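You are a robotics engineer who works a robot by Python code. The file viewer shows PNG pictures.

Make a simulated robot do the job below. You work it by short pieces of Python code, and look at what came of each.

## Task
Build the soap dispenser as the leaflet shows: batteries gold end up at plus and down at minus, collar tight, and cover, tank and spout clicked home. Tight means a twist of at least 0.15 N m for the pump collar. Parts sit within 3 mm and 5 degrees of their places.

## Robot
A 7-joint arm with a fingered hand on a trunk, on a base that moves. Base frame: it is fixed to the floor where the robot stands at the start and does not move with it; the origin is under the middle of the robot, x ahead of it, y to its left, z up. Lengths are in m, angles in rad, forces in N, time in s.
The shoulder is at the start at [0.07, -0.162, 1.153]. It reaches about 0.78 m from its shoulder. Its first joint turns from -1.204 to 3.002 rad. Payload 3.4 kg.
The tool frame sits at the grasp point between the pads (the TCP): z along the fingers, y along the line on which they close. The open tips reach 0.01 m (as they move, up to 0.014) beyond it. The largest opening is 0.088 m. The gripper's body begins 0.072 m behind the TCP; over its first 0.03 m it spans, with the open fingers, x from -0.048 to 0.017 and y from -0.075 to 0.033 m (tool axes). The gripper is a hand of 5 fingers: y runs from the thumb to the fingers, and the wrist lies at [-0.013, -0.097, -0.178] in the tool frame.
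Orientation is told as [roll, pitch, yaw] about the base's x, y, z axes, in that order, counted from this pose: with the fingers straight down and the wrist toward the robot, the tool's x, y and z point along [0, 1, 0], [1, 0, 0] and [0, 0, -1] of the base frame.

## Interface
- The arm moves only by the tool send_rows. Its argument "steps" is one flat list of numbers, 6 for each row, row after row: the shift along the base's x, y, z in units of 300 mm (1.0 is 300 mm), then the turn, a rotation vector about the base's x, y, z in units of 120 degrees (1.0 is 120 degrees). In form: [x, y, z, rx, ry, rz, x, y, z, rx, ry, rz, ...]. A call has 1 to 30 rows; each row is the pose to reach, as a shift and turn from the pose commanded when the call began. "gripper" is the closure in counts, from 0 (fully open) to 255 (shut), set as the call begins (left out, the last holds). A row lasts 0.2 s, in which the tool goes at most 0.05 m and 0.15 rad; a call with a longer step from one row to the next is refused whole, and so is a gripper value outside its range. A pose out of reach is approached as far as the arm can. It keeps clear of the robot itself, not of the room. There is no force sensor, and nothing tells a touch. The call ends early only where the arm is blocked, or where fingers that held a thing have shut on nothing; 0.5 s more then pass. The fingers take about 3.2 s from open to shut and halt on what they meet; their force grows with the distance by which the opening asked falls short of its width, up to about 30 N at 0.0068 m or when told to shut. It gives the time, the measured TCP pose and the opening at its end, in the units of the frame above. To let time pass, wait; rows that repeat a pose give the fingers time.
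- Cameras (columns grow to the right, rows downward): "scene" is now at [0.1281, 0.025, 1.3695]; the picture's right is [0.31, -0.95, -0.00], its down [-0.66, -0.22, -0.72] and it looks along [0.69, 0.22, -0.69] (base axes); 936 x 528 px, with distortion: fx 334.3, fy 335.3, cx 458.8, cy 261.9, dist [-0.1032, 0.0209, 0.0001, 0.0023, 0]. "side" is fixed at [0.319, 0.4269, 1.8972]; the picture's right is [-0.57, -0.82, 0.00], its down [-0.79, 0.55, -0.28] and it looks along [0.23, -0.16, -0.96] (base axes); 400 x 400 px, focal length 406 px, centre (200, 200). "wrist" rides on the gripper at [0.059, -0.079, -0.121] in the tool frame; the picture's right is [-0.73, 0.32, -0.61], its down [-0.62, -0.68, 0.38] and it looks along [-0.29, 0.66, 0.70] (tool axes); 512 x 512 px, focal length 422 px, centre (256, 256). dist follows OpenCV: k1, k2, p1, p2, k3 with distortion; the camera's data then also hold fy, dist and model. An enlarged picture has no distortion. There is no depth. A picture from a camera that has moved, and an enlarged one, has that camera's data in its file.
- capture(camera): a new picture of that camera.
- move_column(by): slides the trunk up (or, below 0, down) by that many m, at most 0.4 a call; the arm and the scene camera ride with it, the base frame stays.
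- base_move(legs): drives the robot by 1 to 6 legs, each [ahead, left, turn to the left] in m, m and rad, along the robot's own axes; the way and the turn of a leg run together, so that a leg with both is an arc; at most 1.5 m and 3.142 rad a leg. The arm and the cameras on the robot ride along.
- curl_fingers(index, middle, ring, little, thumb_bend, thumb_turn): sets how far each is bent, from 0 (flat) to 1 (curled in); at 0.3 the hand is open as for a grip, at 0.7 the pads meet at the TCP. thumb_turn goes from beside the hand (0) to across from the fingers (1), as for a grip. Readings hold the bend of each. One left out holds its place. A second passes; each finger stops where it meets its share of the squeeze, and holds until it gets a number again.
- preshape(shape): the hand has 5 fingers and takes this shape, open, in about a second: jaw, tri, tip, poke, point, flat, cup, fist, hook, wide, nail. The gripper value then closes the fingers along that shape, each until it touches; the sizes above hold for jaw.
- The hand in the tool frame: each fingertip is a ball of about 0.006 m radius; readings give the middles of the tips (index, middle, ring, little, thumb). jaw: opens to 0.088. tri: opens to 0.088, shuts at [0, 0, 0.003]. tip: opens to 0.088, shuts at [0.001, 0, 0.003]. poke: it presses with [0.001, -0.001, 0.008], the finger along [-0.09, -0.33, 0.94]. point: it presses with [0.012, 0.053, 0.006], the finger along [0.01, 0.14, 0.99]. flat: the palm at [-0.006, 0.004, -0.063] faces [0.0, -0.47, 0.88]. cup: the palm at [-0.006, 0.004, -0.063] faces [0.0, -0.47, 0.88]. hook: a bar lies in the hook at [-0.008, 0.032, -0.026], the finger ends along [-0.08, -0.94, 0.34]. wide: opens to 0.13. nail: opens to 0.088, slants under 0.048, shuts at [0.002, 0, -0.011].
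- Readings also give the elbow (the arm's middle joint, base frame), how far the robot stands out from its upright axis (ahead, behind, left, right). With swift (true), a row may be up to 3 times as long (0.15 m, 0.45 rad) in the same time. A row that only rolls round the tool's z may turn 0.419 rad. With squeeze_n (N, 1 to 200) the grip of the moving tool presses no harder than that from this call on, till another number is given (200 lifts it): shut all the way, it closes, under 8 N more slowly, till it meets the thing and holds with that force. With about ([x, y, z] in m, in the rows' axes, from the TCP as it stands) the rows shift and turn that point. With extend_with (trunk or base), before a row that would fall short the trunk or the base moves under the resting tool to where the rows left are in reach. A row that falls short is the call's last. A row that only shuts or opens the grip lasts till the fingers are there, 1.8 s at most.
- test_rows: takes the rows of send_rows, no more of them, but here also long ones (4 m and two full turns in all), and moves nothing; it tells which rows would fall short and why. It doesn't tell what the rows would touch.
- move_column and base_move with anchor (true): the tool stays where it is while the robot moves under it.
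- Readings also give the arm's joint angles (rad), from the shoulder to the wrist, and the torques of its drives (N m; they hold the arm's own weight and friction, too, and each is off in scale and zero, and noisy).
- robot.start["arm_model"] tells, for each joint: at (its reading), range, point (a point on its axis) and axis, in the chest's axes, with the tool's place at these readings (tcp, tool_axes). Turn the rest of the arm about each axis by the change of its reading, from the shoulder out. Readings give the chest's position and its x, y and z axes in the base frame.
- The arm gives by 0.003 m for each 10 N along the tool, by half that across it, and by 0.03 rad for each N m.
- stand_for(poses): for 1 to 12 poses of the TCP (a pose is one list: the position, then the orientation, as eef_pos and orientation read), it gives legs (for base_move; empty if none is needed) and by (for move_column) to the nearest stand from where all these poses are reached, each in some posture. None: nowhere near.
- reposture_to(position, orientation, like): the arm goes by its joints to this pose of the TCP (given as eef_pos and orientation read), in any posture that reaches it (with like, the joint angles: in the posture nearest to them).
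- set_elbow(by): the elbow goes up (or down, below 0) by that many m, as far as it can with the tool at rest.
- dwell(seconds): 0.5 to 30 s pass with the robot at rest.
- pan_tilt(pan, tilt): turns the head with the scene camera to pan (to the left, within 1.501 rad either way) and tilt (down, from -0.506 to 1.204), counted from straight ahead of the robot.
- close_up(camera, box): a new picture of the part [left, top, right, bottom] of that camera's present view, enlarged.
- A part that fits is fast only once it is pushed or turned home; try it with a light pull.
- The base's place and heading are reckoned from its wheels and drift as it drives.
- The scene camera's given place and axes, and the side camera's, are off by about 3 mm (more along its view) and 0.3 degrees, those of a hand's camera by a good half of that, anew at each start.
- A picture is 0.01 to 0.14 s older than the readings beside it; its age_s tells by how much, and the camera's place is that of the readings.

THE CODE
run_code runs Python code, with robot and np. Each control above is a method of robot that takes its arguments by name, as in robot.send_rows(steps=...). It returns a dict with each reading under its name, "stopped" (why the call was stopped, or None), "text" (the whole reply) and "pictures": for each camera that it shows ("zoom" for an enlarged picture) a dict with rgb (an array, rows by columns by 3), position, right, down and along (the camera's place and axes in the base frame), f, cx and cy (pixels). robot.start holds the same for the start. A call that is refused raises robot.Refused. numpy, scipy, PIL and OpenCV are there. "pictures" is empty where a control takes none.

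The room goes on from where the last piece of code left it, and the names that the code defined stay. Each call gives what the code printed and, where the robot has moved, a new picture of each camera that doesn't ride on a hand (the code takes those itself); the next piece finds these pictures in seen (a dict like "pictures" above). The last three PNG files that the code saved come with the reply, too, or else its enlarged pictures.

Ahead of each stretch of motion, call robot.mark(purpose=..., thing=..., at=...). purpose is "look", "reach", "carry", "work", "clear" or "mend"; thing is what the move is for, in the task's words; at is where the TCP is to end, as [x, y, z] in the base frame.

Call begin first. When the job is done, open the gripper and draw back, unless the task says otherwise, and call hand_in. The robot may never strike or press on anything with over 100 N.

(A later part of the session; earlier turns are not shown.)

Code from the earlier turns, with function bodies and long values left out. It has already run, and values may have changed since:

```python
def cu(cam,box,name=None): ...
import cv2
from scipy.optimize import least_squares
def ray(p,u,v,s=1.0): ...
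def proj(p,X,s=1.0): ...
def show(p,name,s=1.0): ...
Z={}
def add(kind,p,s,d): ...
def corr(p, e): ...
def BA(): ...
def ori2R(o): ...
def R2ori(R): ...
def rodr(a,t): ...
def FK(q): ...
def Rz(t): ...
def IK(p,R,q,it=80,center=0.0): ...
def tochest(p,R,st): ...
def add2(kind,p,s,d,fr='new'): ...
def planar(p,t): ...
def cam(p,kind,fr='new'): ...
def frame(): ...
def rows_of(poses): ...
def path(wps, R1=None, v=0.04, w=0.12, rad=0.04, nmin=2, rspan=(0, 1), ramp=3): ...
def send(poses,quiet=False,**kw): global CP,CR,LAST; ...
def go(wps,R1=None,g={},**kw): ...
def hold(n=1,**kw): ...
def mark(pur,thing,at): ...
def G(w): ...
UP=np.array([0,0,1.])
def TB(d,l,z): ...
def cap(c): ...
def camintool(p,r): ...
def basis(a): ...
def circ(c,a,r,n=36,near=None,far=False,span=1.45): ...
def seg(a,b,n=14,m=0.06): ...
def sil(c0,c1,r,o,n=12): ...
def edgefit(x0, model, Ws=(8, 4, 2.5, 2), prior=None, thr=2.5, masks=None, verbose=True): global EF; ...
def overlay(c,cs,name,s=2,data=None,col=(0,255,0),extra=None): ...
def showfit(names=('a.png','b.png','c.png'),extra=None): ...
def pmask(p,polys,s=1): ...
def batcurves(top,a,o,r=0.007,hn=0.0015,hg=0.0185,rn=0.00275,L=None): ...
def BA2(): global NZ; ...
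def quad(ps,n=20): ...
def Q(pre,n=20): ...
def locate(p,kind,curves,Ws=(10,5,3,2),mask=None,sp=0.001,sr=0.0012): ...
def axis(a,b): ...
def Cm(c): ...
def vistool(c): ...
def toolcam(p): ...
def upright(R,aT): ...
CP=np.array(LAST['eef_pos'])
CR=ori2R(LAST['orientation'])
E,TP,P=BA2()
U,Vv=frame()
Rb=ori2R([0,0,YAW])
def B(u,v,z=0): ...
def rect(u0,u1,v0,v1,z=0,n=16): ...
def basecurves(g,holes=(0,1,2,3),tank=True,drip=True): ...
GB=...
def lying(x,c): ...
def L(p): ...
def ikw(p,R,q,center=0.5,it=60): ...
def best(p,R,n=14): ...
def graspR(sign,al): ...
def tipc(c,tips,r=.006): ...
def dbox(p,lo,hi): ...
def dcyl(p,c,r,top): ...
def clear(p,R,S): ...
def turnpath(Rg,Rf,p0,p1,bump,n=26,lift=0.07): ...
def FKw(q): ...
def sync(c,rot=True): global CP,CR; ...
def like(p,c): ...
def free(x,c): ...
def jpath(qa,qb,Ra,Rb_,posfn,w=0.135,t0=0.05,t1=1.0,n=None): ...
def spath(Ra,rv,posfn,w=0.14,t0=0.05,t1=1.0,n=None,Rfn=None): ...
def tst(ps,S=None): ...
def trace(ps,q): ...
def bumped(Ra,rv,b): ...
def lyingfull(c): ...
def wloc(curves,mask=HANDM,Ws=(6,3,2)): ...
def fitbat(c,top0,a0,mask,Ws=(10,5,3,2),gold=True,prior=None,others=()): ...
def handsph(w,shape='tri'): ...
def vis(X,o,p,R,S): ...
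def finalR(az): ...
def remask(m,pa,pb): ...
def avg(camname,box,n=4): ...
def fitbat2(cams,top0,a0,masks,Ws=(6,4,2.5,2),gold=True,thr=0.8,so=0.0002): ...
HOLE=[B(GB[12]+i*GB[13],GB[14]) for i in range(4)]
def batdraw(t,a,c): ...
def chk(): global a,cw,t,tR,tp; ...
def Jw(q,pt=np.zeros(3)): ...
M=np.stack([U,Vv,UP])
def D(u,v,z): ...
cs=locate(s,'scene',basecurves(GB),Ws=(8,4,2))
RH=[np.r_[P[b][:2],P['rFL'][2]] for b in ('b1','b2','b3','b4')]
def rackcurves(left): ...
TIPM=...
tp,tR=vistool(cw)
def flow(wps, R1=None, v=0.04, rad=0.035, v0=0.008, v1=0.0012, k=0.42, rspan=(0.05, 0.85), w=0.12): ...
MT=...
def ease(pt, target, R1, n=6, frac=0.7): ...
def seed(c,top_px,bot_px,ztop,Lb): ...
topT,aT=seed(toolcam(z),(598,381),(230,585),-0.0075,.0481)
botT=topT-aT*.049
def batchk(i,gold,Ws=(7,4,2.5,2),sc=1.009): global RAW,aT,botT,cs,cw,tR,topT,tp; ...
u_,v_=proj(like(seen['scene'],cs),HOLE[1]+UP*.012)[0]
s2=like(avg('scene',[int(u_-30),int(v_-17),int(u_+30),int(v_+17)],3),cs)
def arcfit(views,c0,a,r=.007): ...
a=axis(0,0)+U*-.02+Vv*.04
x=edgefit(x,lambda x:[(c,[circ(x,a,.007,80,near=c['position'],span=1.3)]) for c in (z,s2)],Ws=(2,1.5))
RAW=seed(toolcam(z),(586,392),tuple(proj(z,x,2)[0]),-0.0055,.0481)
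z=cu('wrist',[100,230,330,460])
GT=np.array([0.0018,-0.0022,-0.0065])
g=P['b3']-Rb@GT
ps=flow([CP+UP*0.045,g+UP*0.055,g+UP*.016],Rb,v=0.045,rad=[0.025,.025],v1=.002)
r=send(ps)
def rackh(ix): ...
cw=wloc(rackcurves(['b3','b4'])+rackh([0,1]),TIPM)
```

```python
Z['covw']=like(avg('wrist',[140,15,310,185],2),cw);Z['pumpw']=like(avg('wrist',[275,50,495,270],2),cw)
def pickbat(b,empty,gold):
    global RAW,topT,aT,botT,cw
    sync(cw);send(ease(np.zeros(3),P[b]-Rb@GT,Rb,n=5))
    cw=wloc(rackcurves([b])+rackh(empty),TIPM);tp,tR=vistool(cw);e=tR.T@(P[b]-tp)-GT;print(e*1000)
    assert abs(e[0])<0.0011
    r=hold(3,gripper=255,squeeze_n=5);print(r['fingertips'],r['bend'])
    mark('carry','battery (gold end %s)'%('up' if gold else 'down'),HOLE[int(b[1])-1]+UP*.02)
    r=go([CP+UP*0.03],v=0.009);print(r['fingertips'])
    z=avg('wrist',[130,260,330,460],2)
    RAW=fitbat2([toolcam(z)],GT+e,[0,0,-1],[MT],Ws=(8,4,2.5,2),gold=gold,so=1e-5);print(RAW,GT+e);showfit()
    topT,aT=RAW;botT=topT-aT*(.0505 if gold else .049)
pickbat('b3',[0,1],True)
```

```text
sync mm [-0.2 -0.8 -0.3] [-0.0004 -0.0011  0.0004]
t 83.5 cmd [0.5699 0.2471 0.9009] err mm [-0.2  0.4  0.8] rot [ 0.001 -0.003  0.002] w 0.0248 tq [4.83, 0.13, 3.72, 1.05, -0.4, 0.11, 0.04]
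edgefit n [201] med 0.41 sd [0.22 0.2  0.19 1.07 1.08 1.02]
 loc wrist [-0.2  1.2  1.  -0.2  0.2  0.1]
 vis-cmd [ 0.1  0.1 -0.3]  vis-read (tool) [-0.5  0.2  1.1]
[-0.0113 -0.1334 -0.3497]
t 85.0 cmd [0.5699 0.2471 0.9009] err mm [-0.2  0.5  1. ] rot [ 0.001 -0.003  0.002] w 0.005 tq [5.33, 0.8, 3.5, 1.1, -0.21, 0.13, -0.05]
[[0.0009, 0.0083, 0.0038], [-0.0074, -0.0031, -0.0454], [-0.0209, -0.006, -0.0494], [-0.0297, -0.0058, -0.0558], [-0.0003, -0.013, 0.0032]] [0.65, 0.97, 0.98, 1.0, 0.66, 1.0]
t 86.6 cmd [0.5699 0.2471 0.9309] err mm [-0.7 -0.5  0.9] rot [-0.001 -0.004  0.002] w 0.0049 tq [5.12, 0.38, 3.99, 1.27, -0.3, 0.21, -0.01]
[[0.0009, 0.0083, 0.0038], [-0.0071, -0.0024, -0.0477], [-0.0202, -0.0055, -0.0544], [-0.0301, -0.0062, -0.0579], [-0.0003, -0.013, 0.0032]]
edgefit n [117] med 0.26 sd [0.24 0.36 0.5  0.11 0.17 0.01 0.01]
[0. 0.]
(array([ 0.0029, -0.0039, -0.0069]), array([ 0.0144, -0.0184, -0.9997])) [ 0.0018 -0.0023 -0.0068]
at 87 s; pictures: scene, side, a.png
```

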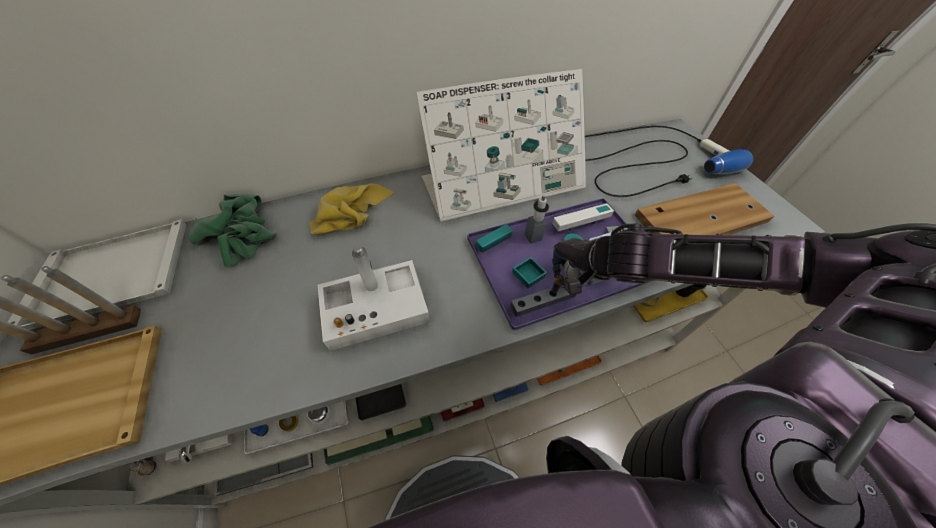

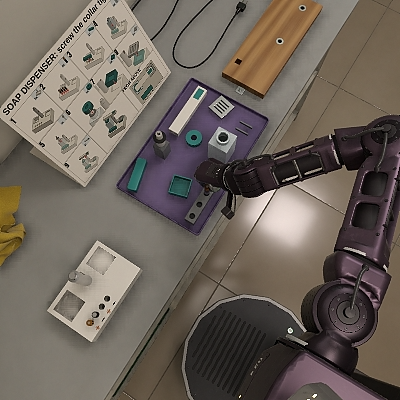

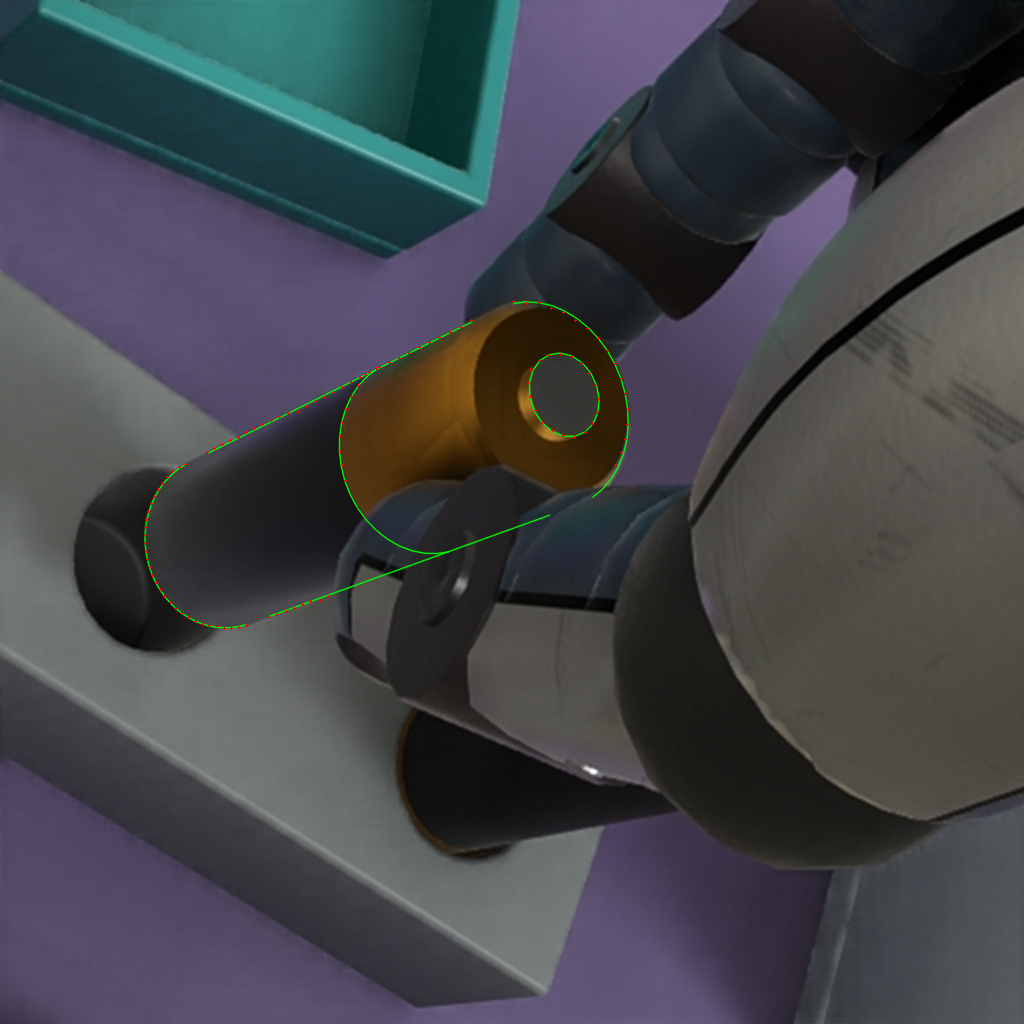

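```python
r=go([CP+UP*0.028-U*.008],v=0.009,g=dict(squeeze_n=4));print(r['fingertips'],r['bend'])
z=avg('wrist',[130,260,330,460],2)
RAW=fitbat2([toolcam(z)],*RAW,[MT],Ws=(8,4,2.5,2),gold=True,so=1e-5);print(RAW);showfit()
```

```text
t 88.1 cmd [0.5668 0.2545 0.9589] err mm [-0.7  1.3 -0.2] rot [ 0.001 -0.003  0.002] w 0.0037 tq [4.9, -0.36, 4.24, 1.27, -0.27, 0.21, -0.02]
[[0.0002, 0.0082, 0.0045], [-0.0066, -0.0028, -0.0472], [-0.0206, -0.0044, -0.0534], [-0.0312, -0.0054, -0.0569], [-0.0003, -0.013, 0.0032]] [0.64, 0.99, 1.0, 1.0, 0.66, 1.0]
edgefit n [118] med 0.24 sd [0.22 0.33 0.47 0.11 0.17 0.01 0.01]
[0. 0.]
(array([ 0.003 , -0.0036, -0.007 ]), array([ 0.0152,  0.018 , -0.9997]))
at 88 s; pictures: scene, side, a.png
```

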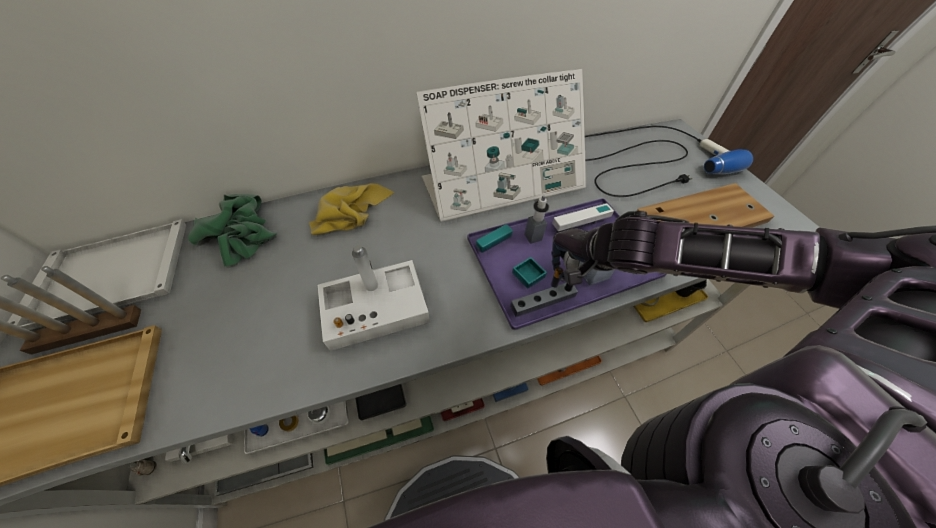

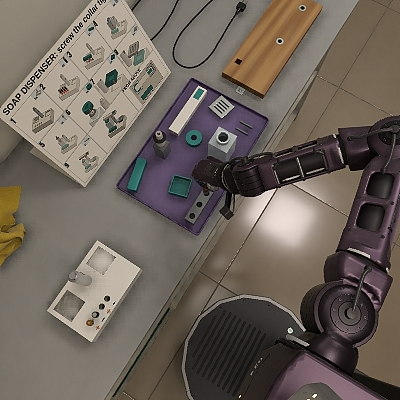

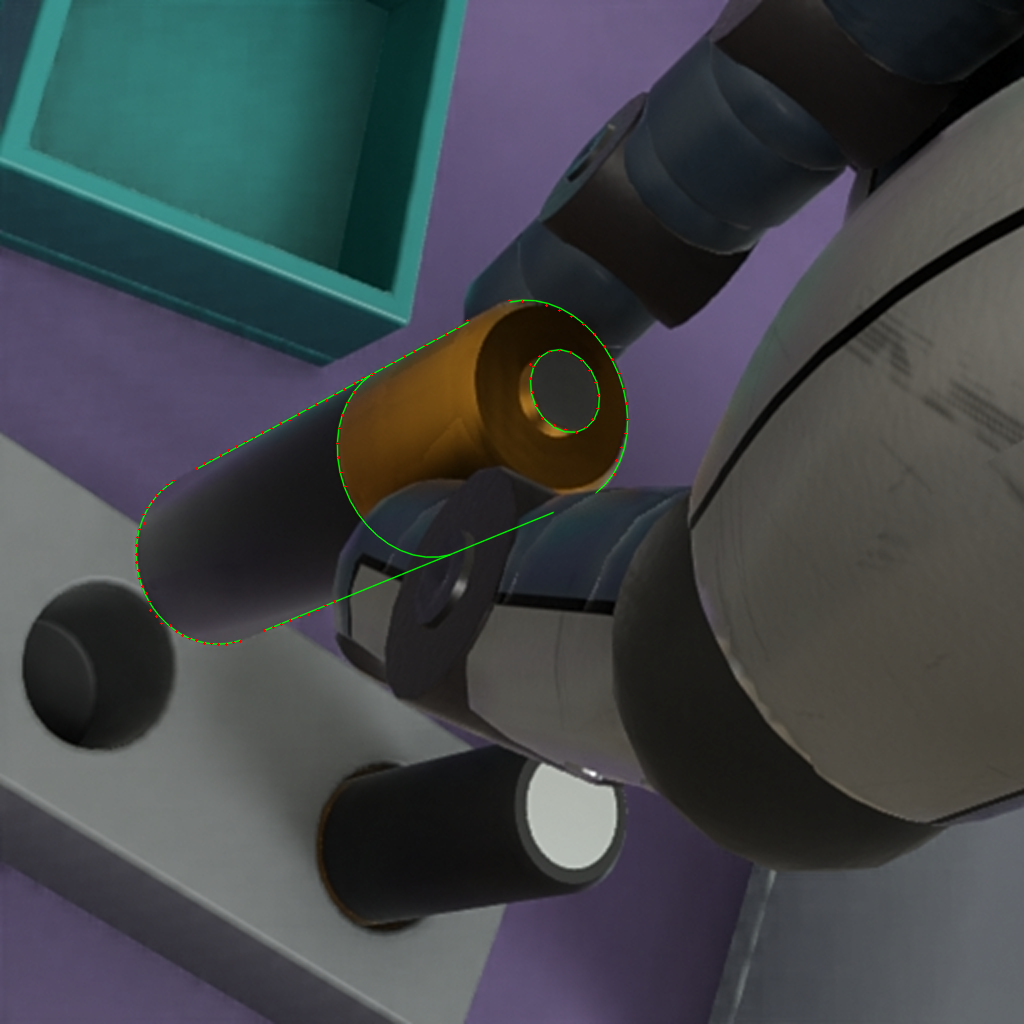

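```python
topT,aT=RAW;botT=topT-aT*.0505
tg=(RH[1]+RH[2])/2+UP*.002-CR@botT
mark('mend','battery (gold end up)',tg)
send(flow([tg],v=.012,v1=.002))
r=hold(2,gripper=G(0.0095),squeeze_n=5);print(r['fingertips'],r['bend'])
z=avg('wrist',[130,260,330,460],2)
RAW=fitbat2([toolcam(z)],*RAW,[MT],Ws=(12,6,3,2),gold=True,so=1e-5);print(RAW);showfit()
```

```text
t 90.1 cmd [0.5648 0.264  0.9203] err mm [-1.3 -0.6  0.5] rot [ 0.001 -0.003  0.002] w 0.0037 tq [5.7, 1.05, 3.93, 1.44, -0.34, 0.1, -0.01]
t 91.4 cmd [0.5648 0.264  0.9203] err mm [-1.2 -0.6  0.7] rot [ 0.001 -0.003  0.002] w 0.0088 tq [5.22, 0.53, 3.82, 1.24, -0.39, 0.18, 0.02]
[[0.0004, 0.0117, 0.0032], [-0.0067, -0.0022, -0.0415], [-0.0209, -0.0056, -0.0487], [-0.0296, -0.007, -0.0534], [-0.0003, -0.013, 0.0032]] [0.63, 0.95, 0.96, 0.97, 0.65, 1.0]
edgefit n [118] med 0.43 sd [0.22 0.34 0.49 0.12 0.19 0.01 0.01]
[-0.  0.]
(array([ 0.003 , -0.0012, -0.0064]), array([ 0.008 ,  0.0426, -0.9991]))
at 92 s; pictures: scene, side, a.png
```

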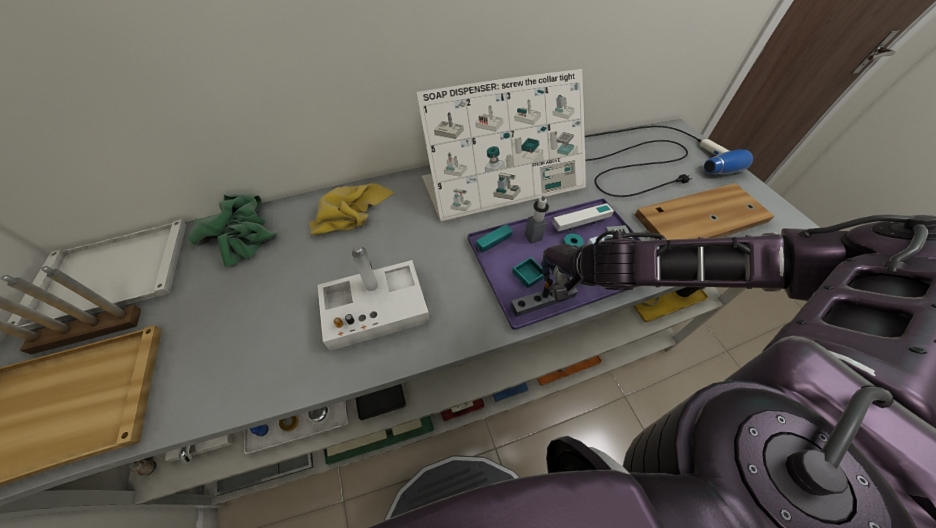

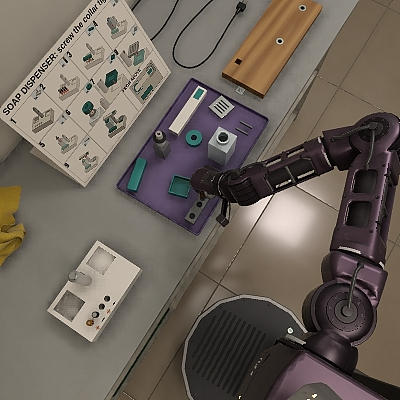

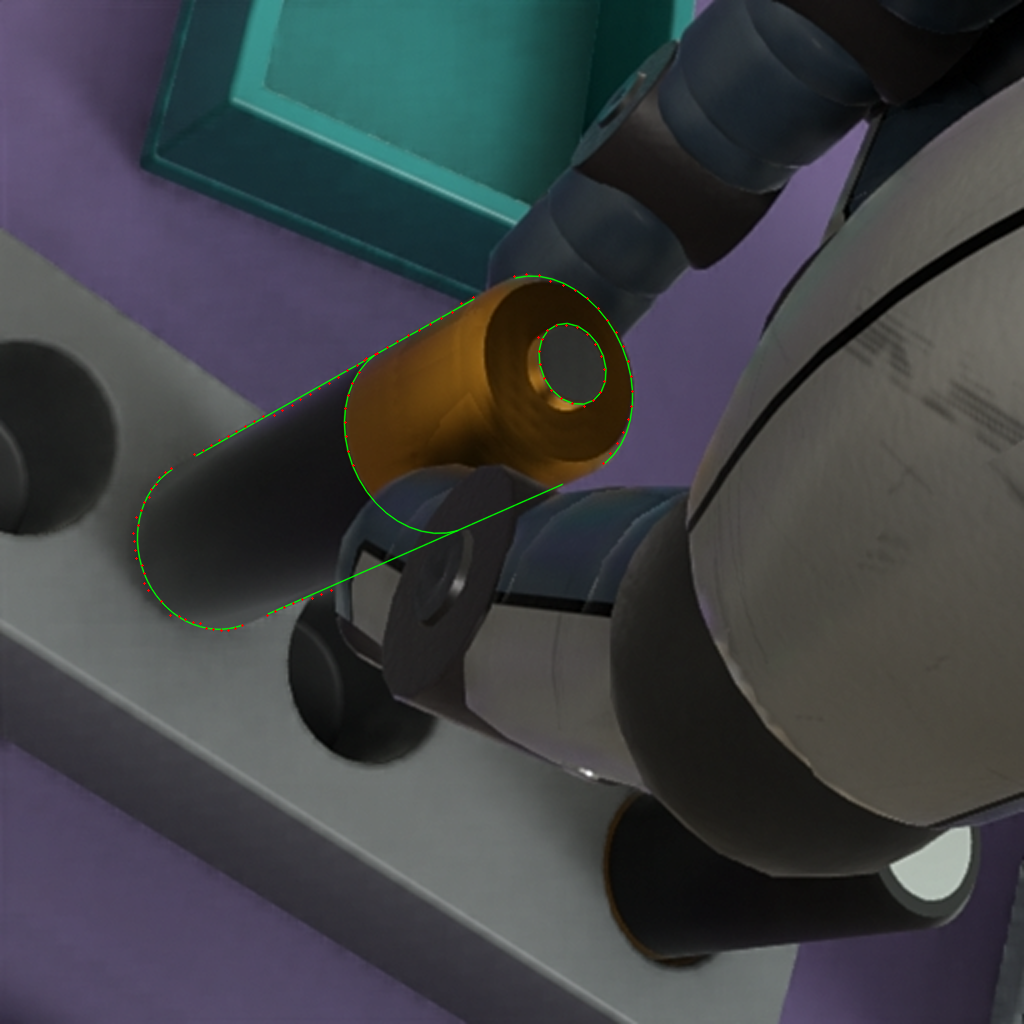

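```python
mark('carry','battery (gold end up)',HOLE[2]+UP*.02)
r=go([CP+UP*0.012],v=0.006)
z=avg('wrist',[130,260,330,460],2);old=RAW
RAW=fitbat2([toolcam(z)],*RAW,[MT],Ws=(8,4,3,2),gold=True,so=1e-5);print(RAW,r['fingertips']);showfit(['c.png'])
nub=z['rgb'][178:186,282:290].mean((0,1));gold=z['rgb'][200:215,195:215].mean((0,1));print(nub,gold)
assert np.linalg.norm(RAW[0]-old[0])<0.0009 and abs(nub[0]-nub[2])<12 and gold[0]>2*gold[2]
topT,aT=RAW;botT=topT-aT*.0505
tg=HOLE[2]+UP*0.007-Rb@botT
r=send(flow([CP+UP*0.04,tg+UP*0.035,tg],Rb,v=0.032,rad=[0.03,.018]));print(r['fingertips'])
e=batchk(2,True)
```

```text
t 93.0 cmd [0.5648 0.264  0.9323] err mm [-1.   1.1  0.5] rot [ 0.001 -0.003  0.002] w 0.009 tq [4.75, 0.27, 3.75, 1.09, -0.4, 0.23, 0.0]
edgefit n [119] med 0.4 sd [0.23 0.35 0.51 0.11 0.18 0.01 0.01]
[0. 0.]
(array([ 0.0033, -0.0008, -0.0059]), array([ 0.017 ,  0.0817, -0.9965])) [[-0.0002, 0.0119, 0.0044], [-0.0073, -0.0029, -0.0428], [-0.0212, -0.0062, -0.0487], [-0.0297, -0.0071, -0.0549], [-0.0005, -0.0124, 0.0019]]
[48.5781 48.8594 46.0781] [101.4133  64.75    15.8167]
t 97.7 cmd [0.4768 0.6192 0.9421] err mm [1.1 0.9 1.5] rot [0.    0.002 0.   ] w 0.0106 tq [11.99, -0.95, 4.19, 0.69, -0.48, -0.13, 0.02]
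[[0.0018, 0.011, 0.003], [-0.0065, -0.0027, -0.0437], [-0.0208, -0.0054, -0.0501], [-0.0308, -0.0062, -0.0552], [0.0013, -0.0114, 0.0012]]
edgefit n [162] med 0.02 sd [0.27 0.22 0.14 1.   1.11 0.8 ]
 loc wrist [-1.6 -1.4  1.   1.  -0.6  0.3]
 vis-cmd [ 0.5  1.3 -0.5]  vis-read (tool) [ 0.7 -0.4  1.9]
edgefit n [96] med 0.48 sd [0.32 0.49 0.66 0.18 0.24 0.01 0.01]
[-0.  0.]
 in tool [ 0.0062 -0.0037 -0.0092] [ 0.057   0.0417 -0.9975] bot moved [ 0.41 -0.32 -1.79]
edgefit n [152] med 0.03 sd [0.59 0.6  0.34 0.89 0.88 0.71]
 loc scene [-0.1  0.2 -0.1 -0.4  0.   0.5]
 off [-1.35  0.61  8.32] tilt -0.0585 0.0428
at 98 s; pictures: scene, side, c.png, a.png, b.png
```

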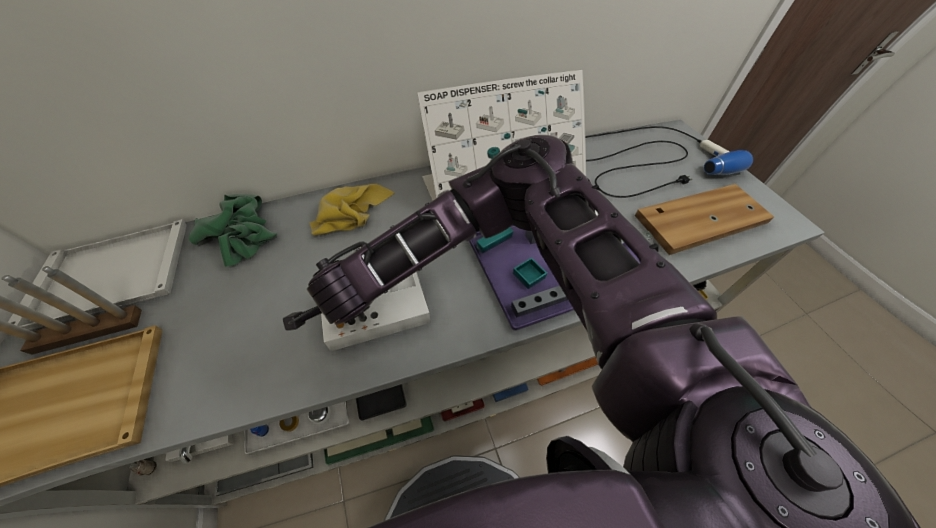

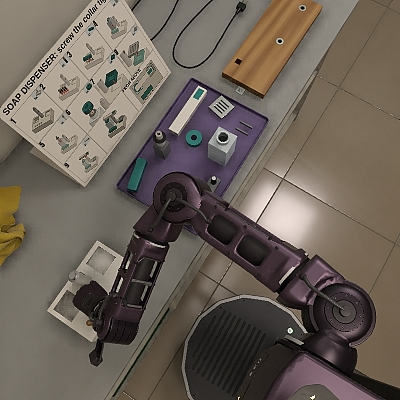

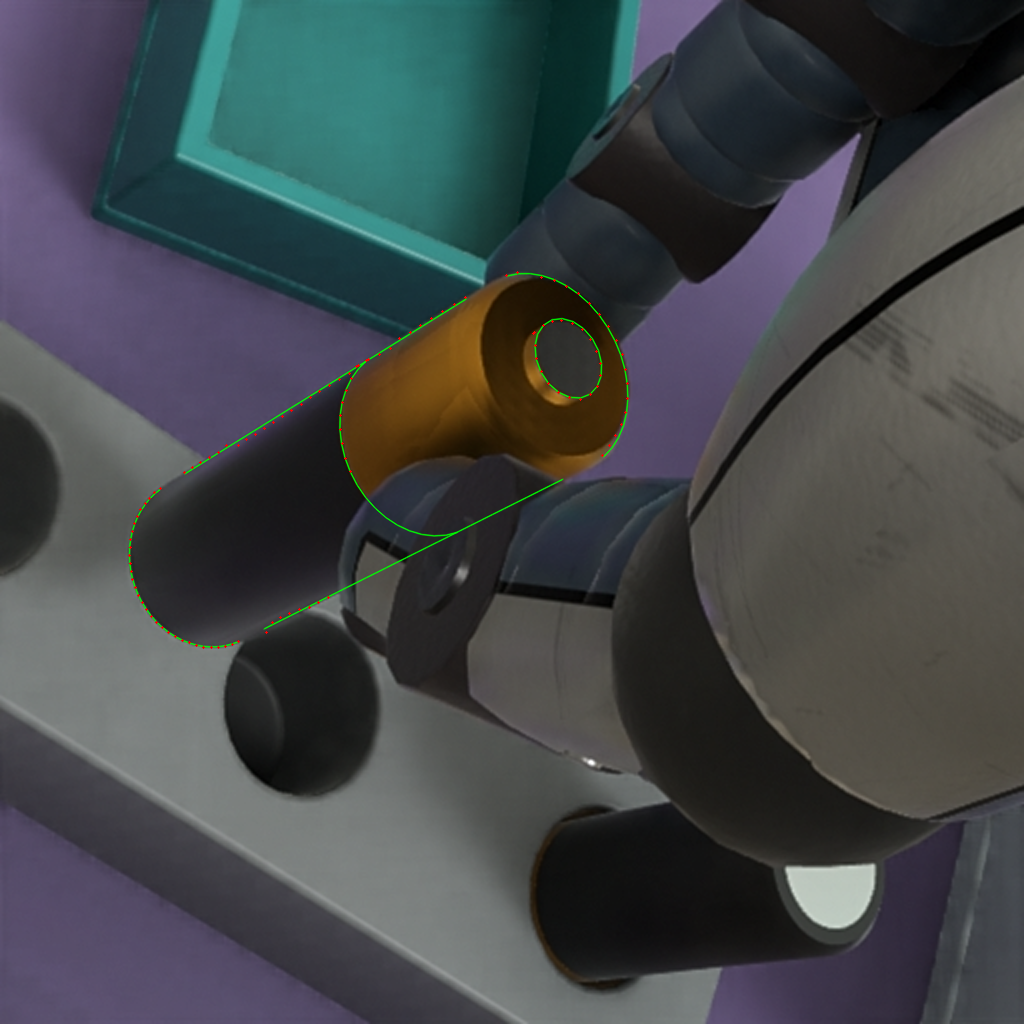

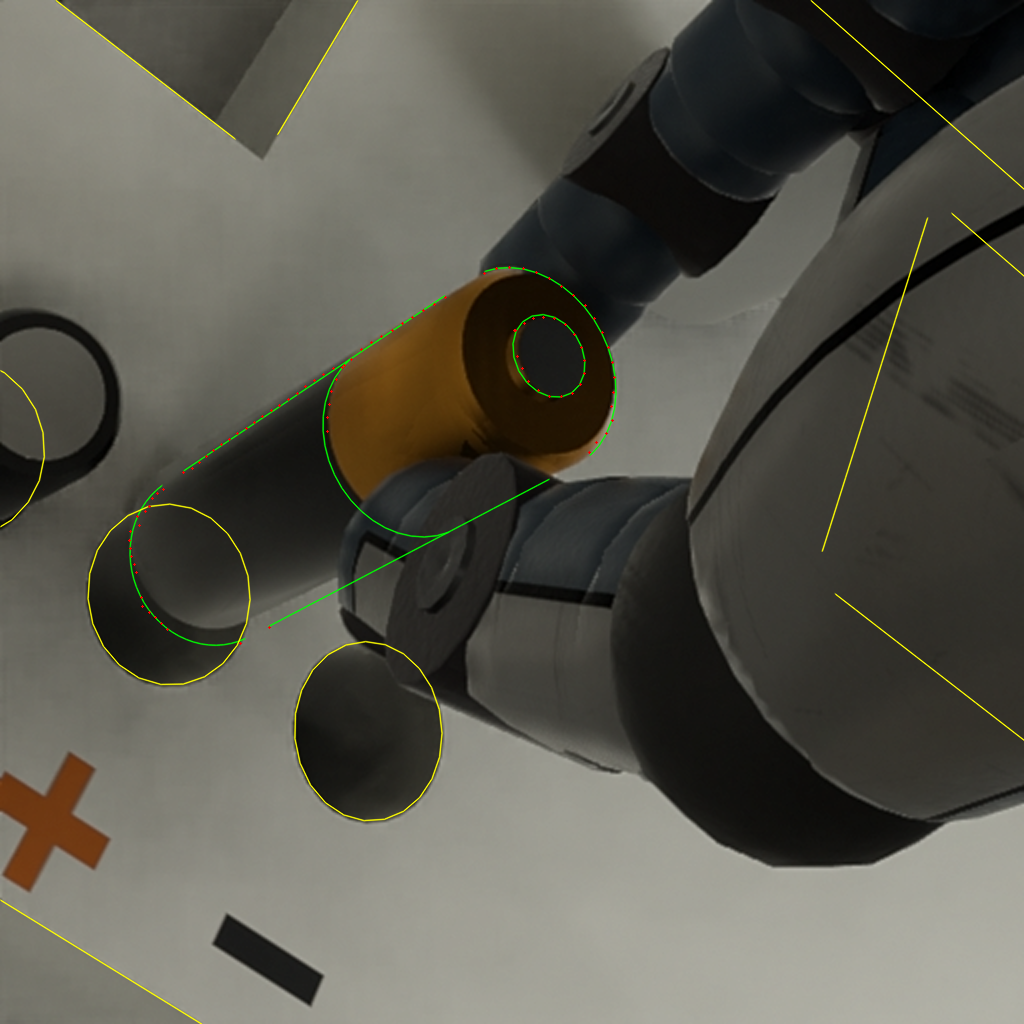

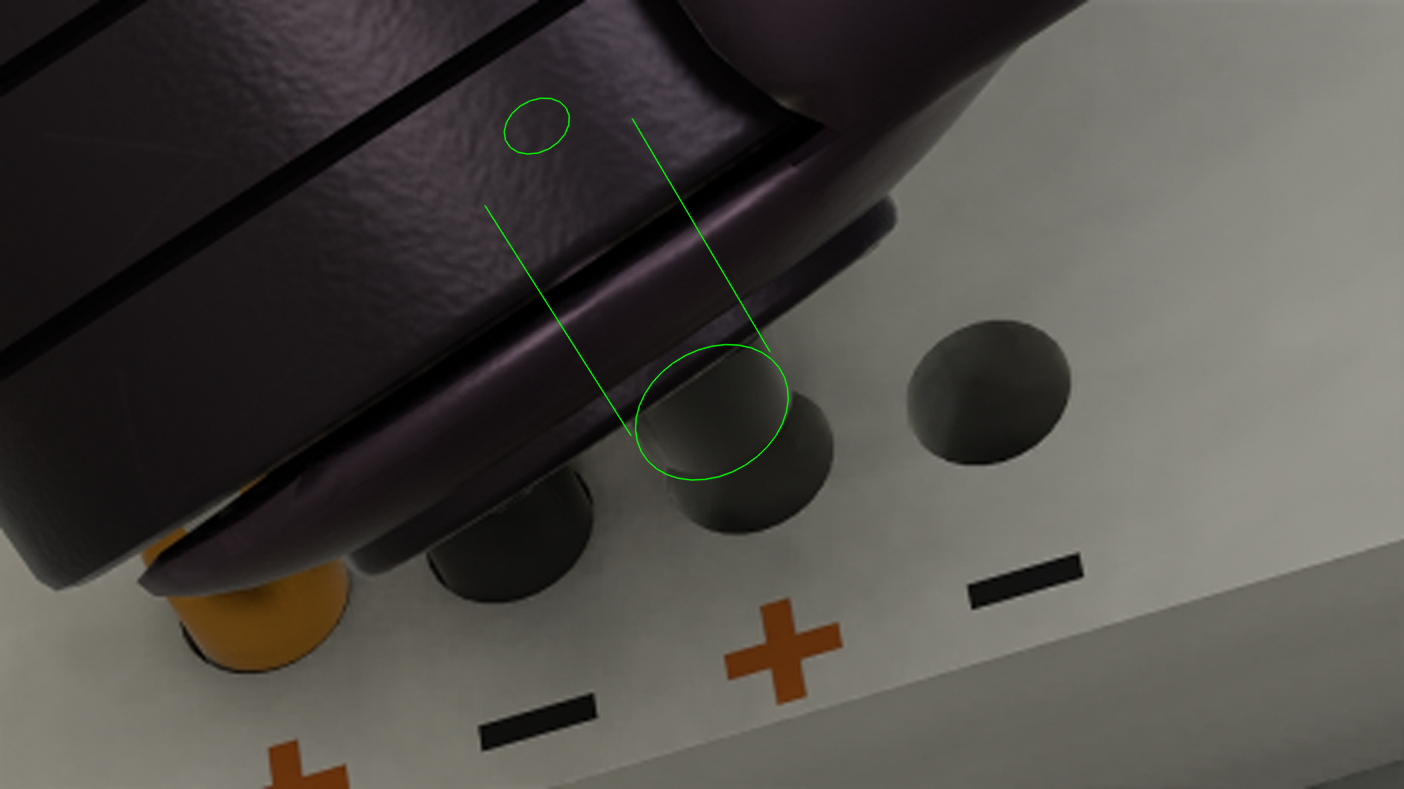

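```python
def twoviews(i):
    global cw,tp,tR,cs,z,s2
    cw=wloc(basecurves(GB,holes=range(i+1,4)),TIPM);tp,tR=vistool(cw)
    s=cu('scene',[300,260,440,355]);c0=cam(s,'scene');S=handsph(.012,'tip');X=tp+S[:,:3]@tR.T;mk=np.zeros(s['rgb'].shape[:2],np.uint8)
    for x_,r_ in zip(X,S[:,3]): cv2.circle(mk,tuple(proj(c0,x_)[0].round().astype(int).tolist()),int(r_*1.0*c0['f']/np.linalg.norm(x_-c0['position'])),1,-1)
    cs=locate(s,'scene',basecurves(GB,holes=range(i+1,4)),Ws=(8,4,2),mask=mk>0)
    z=like(avg('wrist',[130,260,330,460],3),cw);u_,v_=proj(like(seen['scene'],cs),HOLE[i]+UP*.012)[0];s2=like(avg('scene',[int(u_-30),int(v_-17),int(u_+30),int(v_+17)],3),cs)
    for c in (z,s2): c['rgb']=np.clip(c['rgb'].astype(float)*1.7,0,255).astype(np.uint8)
def rim(i,x,a,Ws=(2.5,1.5)):
    global botT
    x=edgefit(x,lambda x:[(c,[circ(x,a,.007,80,near=c['position'],span=1.3)]) for c in (z,s2)],Ws=Ws,thr=1.0);print('rim',(L(x)-L(HOLE[i])).round(2));showfit(extra=basecurves(GB))
    botT=tR.T@(x-tp);print('in tool',botT);return x
twoviews(2);a=tR@aT
x=arcfit([(z,2,[(132,560),(140,588),(160,612),(190,627),(215,629),(240,625)]),(s2,1.5,[(645,440),(665,465),(700,475),(740,468),(772,443),(789,410)])],HOLE[2]+UP*.007,a)
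x=rim(2,x,a)
def topfrom(px,x,Lb):
    o,d=ray(z,*px,2);b_=(o-x)@d;s=-b_-np.sqrt(b_*b_-((o-x)@(o-x)-Lb*Lb));t=o+d*s;return t,(t-x)/Lb
t,a=topfrom((549,356),x,.0498);print(M@a,tR.T@(t-tp));aT=tR.T@a
```

```text
edgefit n [161] med 0.01 sd [0.27 0.22 0.14 1.   1.11 0.8 ]
 loc wrist [-1.6 -1.4  1.   1.  -0.7  0.3]
 vis-cmd [ 0.5  1.3 -0.5]  vis-read (tool) [ 0.7 -0.4  1.9]
edgefit n [150] med 0.02 sd [0.59 0.6  0.34 0.89 0.88 0.7 ]
 loc scene [-0.1  0.2 -0.1 -0.3  0.   0.5]
[-0.11  0.12  0.11 -0.01 -0.11  0.04 -0.08 -0.1  -0.07  0.15 -0.01 -0.19]
edgefit n [41, 40] med 0.26 sd [0.07 0.04 0.14]
rim [-1.28  2.66  6.5 ]
in tool [ 0.0027 -0.0032  0.0444]
[-0.0342  0.0406  0.9986] [ 0.0044 -0.0012 -0.0053]
at 98 s; pictures: a.png, b.png
```

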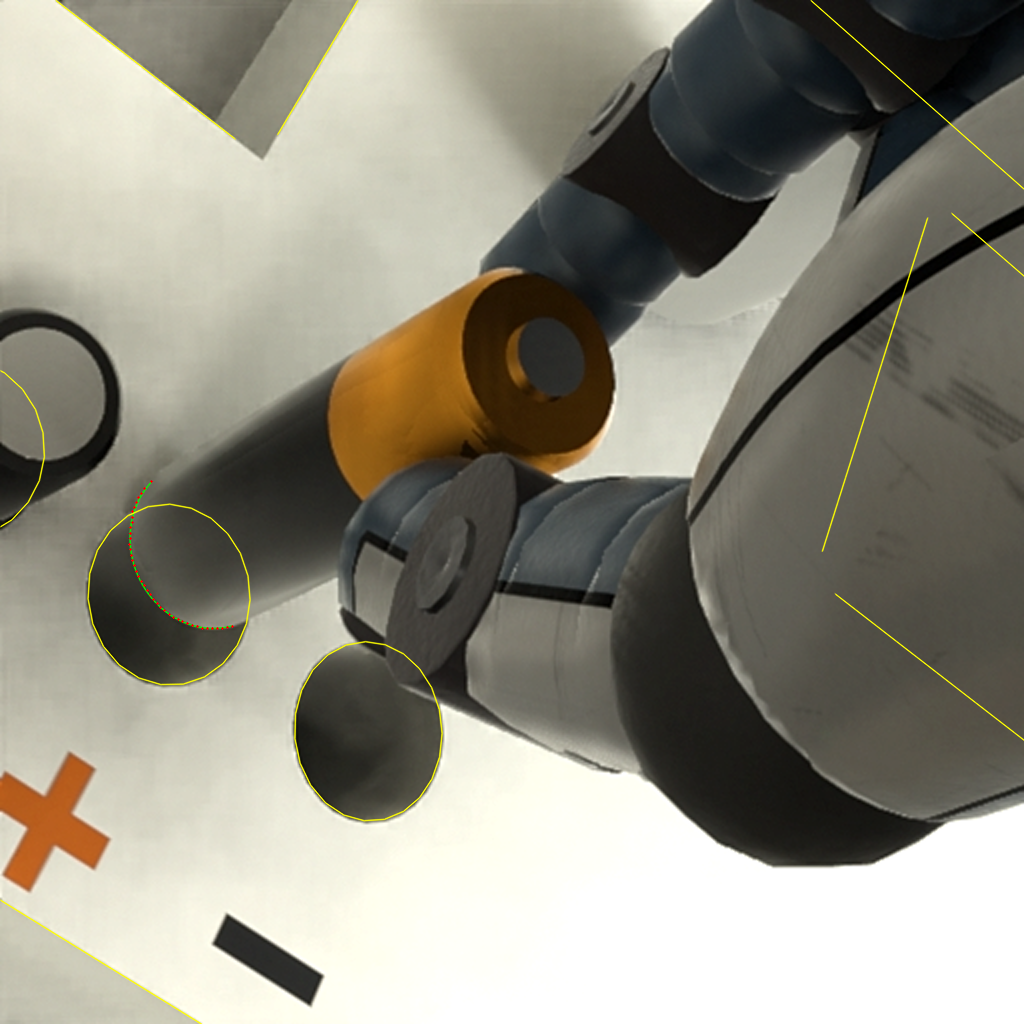

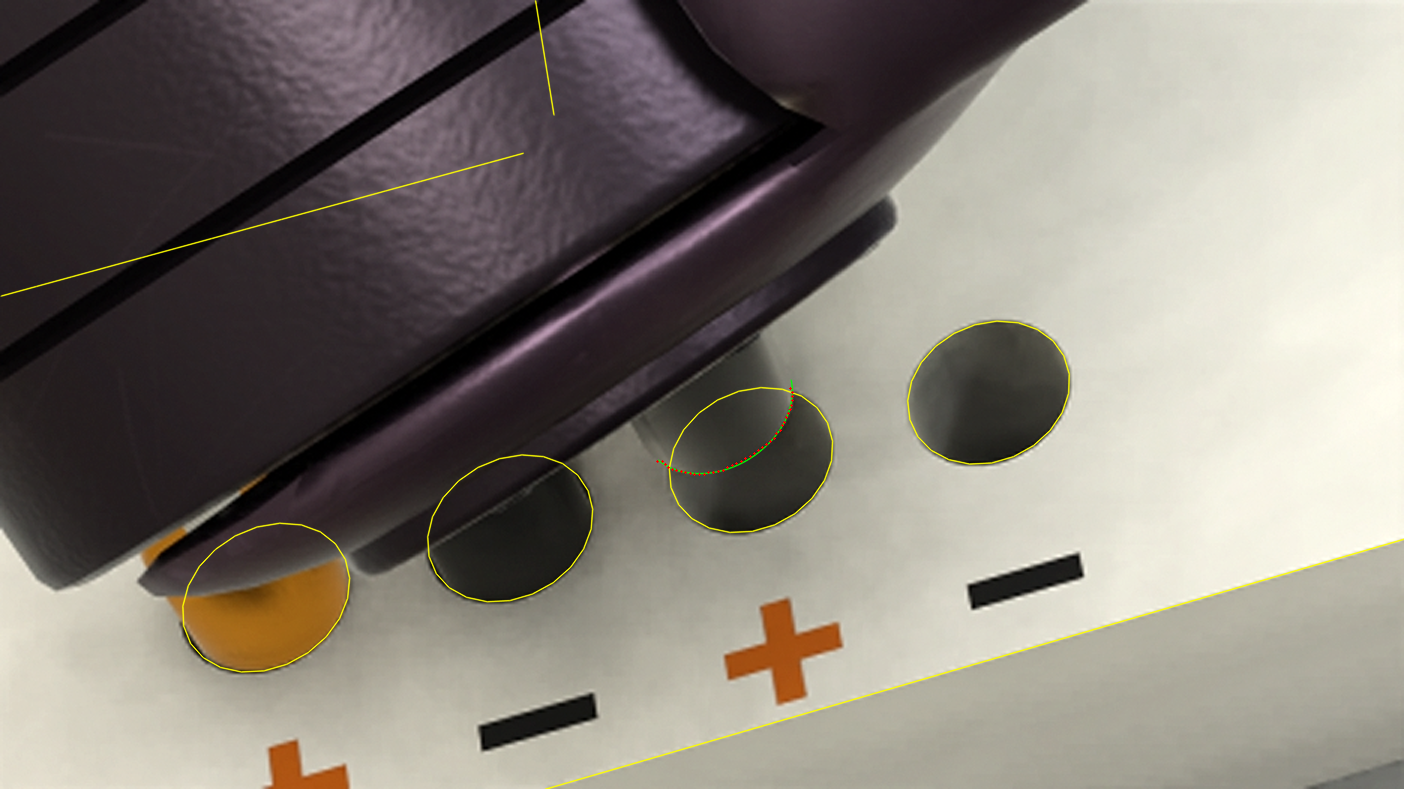

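```python
send(ease(np.zeros(3),CP+D(.45,-1.75,-5.2),CR,n=5,frac=.6))
twoviews(2);x=rim(2,tp+tR@botT,tR@aT,Ws=(3,2,1.5))
```

```text
t 99.2 cmd [0.4754 0.6181 0.9369] err mm [0.  1.3 0.7] rot [0.    0.002 0.   ] w 0.0085 tq [11.77, -0.13, 4.22, 0.36, -0.5, -0.18, -0.02]
edgefit n [161] med 0.01 sd [0.27 0.21 0.14 0.98 1.12 0.8 ]
 loc wrist [ 0.4 -1.  -0.4  0.4  0.2  0.7]
 vis-cmd [1.  1.5 0.1]  vis-read (tool) [-0.1  1.   0.6]
edgefit n [155] med 0.01 sd [0.59 0.6  0.33 0.88 0.88 0.69]
 loc scene [-0.1  0.2 -0.2 -0.3  0.1  0.3]
edgefit n [36, 29] med 0.49 sd [0.09 0.05 0.17]
rim [-0.97  0.97  1.83]
in tool [ 0.0028 -0.0036  0.0444]
at 99 s; pictures: scene, side, a.png, b.png
```

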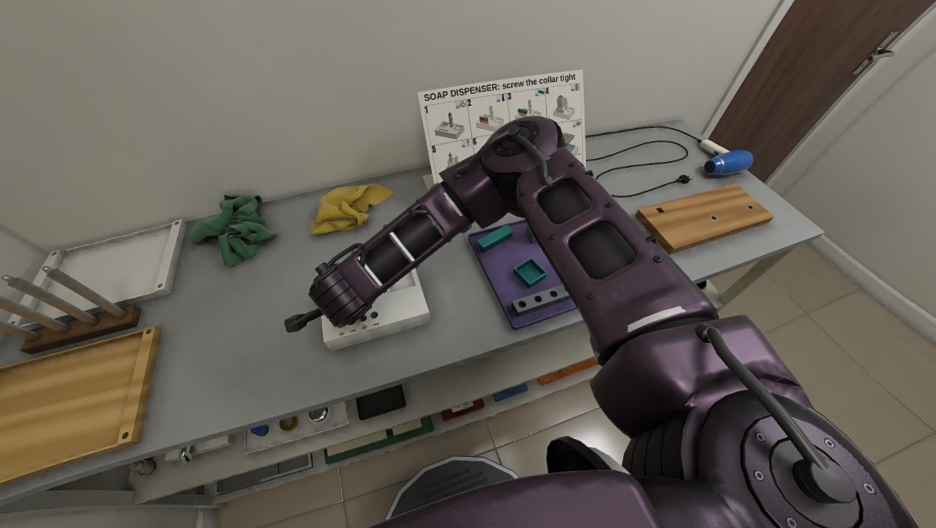

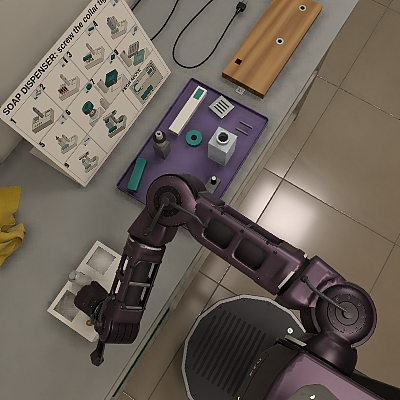

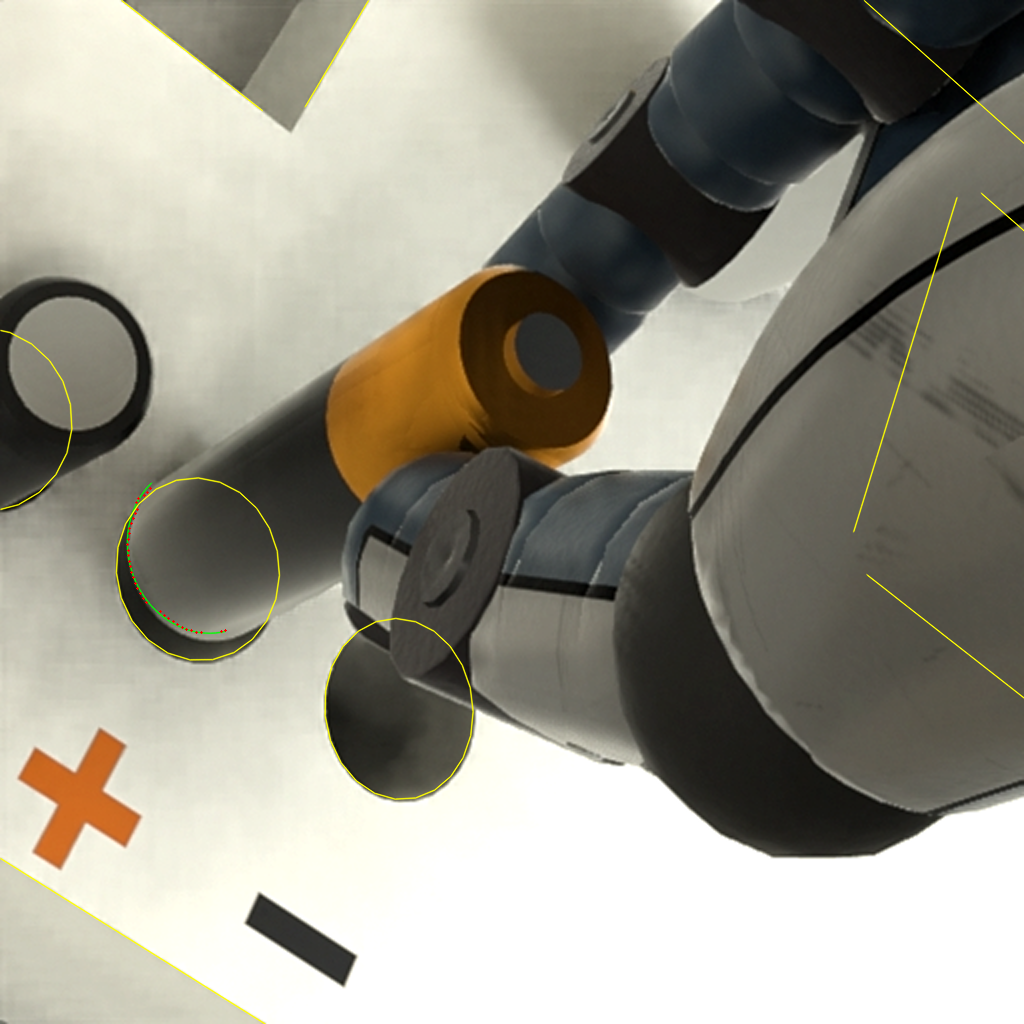

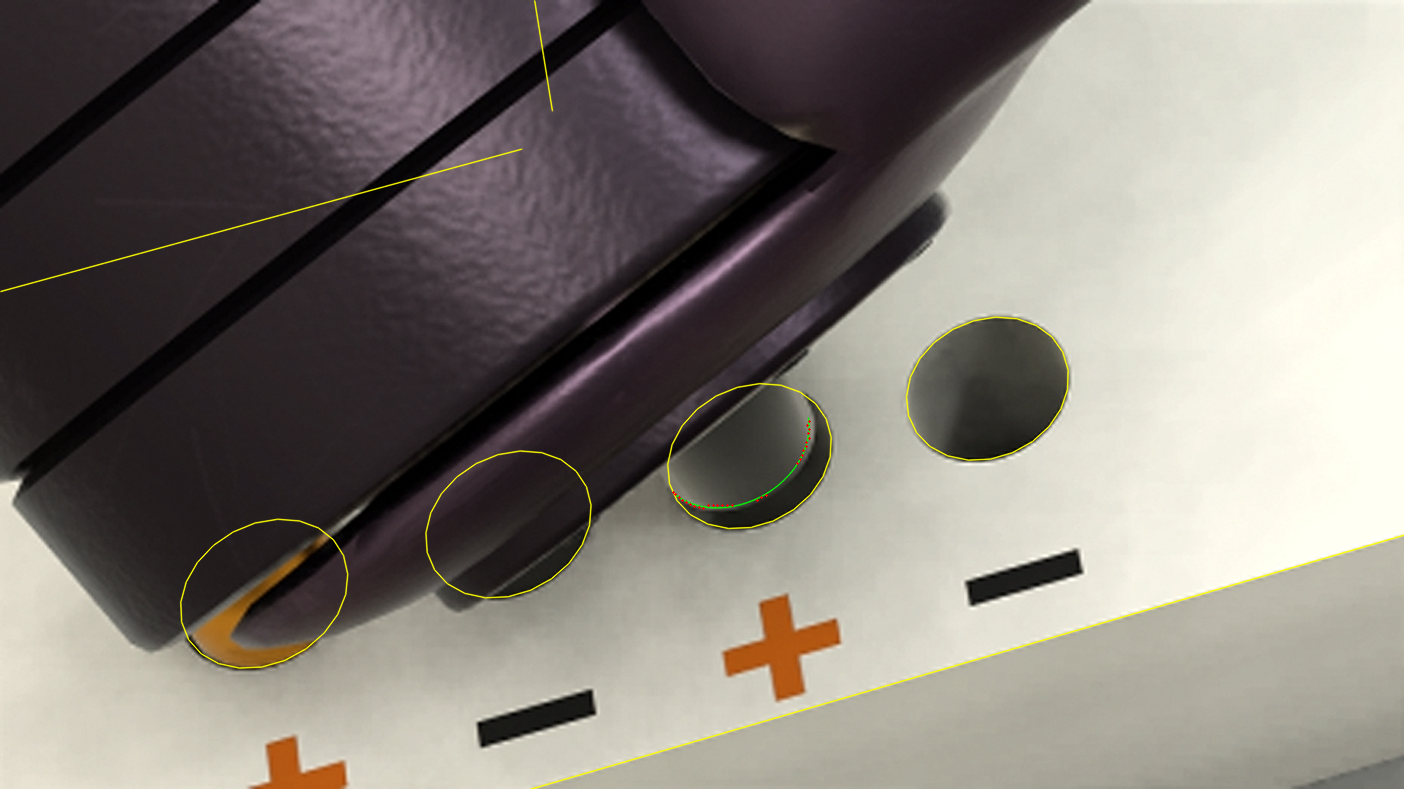

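```python
x=arcfit([(z,2,[(127,550),(133,590),(155,620),(185,638),(215,641),(245,634)]),(s2,1.5,[(690,503),(720,511),(755,506),(790,482),(810,450),(816,425)])],HOLE[2]+UP*.001,tR@aT);x=rim(2,x,tR@aT,Ws=(2,1.5))
t,a=topfrom((549,351),x,.0498);print(M@a,tR.T@(t-tp));aT=tR.T@a
```

```text
[ 0.06  0.23  0.11  0.03 -0.07  0.1  -0.15 -0.11  0.01 -0.12 -0.12  0.18]
edgefit n [42, 42] med 0.26 sd [0.08 0.04 0.14]
rim [-0.61  0.58  1.79]
in tool [ 0.0025 -0.004   0.0445]
[-0.0402  0.0666  0.997 ] [ 0.0045 -0.0008 -0.0052]
at 99 s; pictures: a.png, b.png
```

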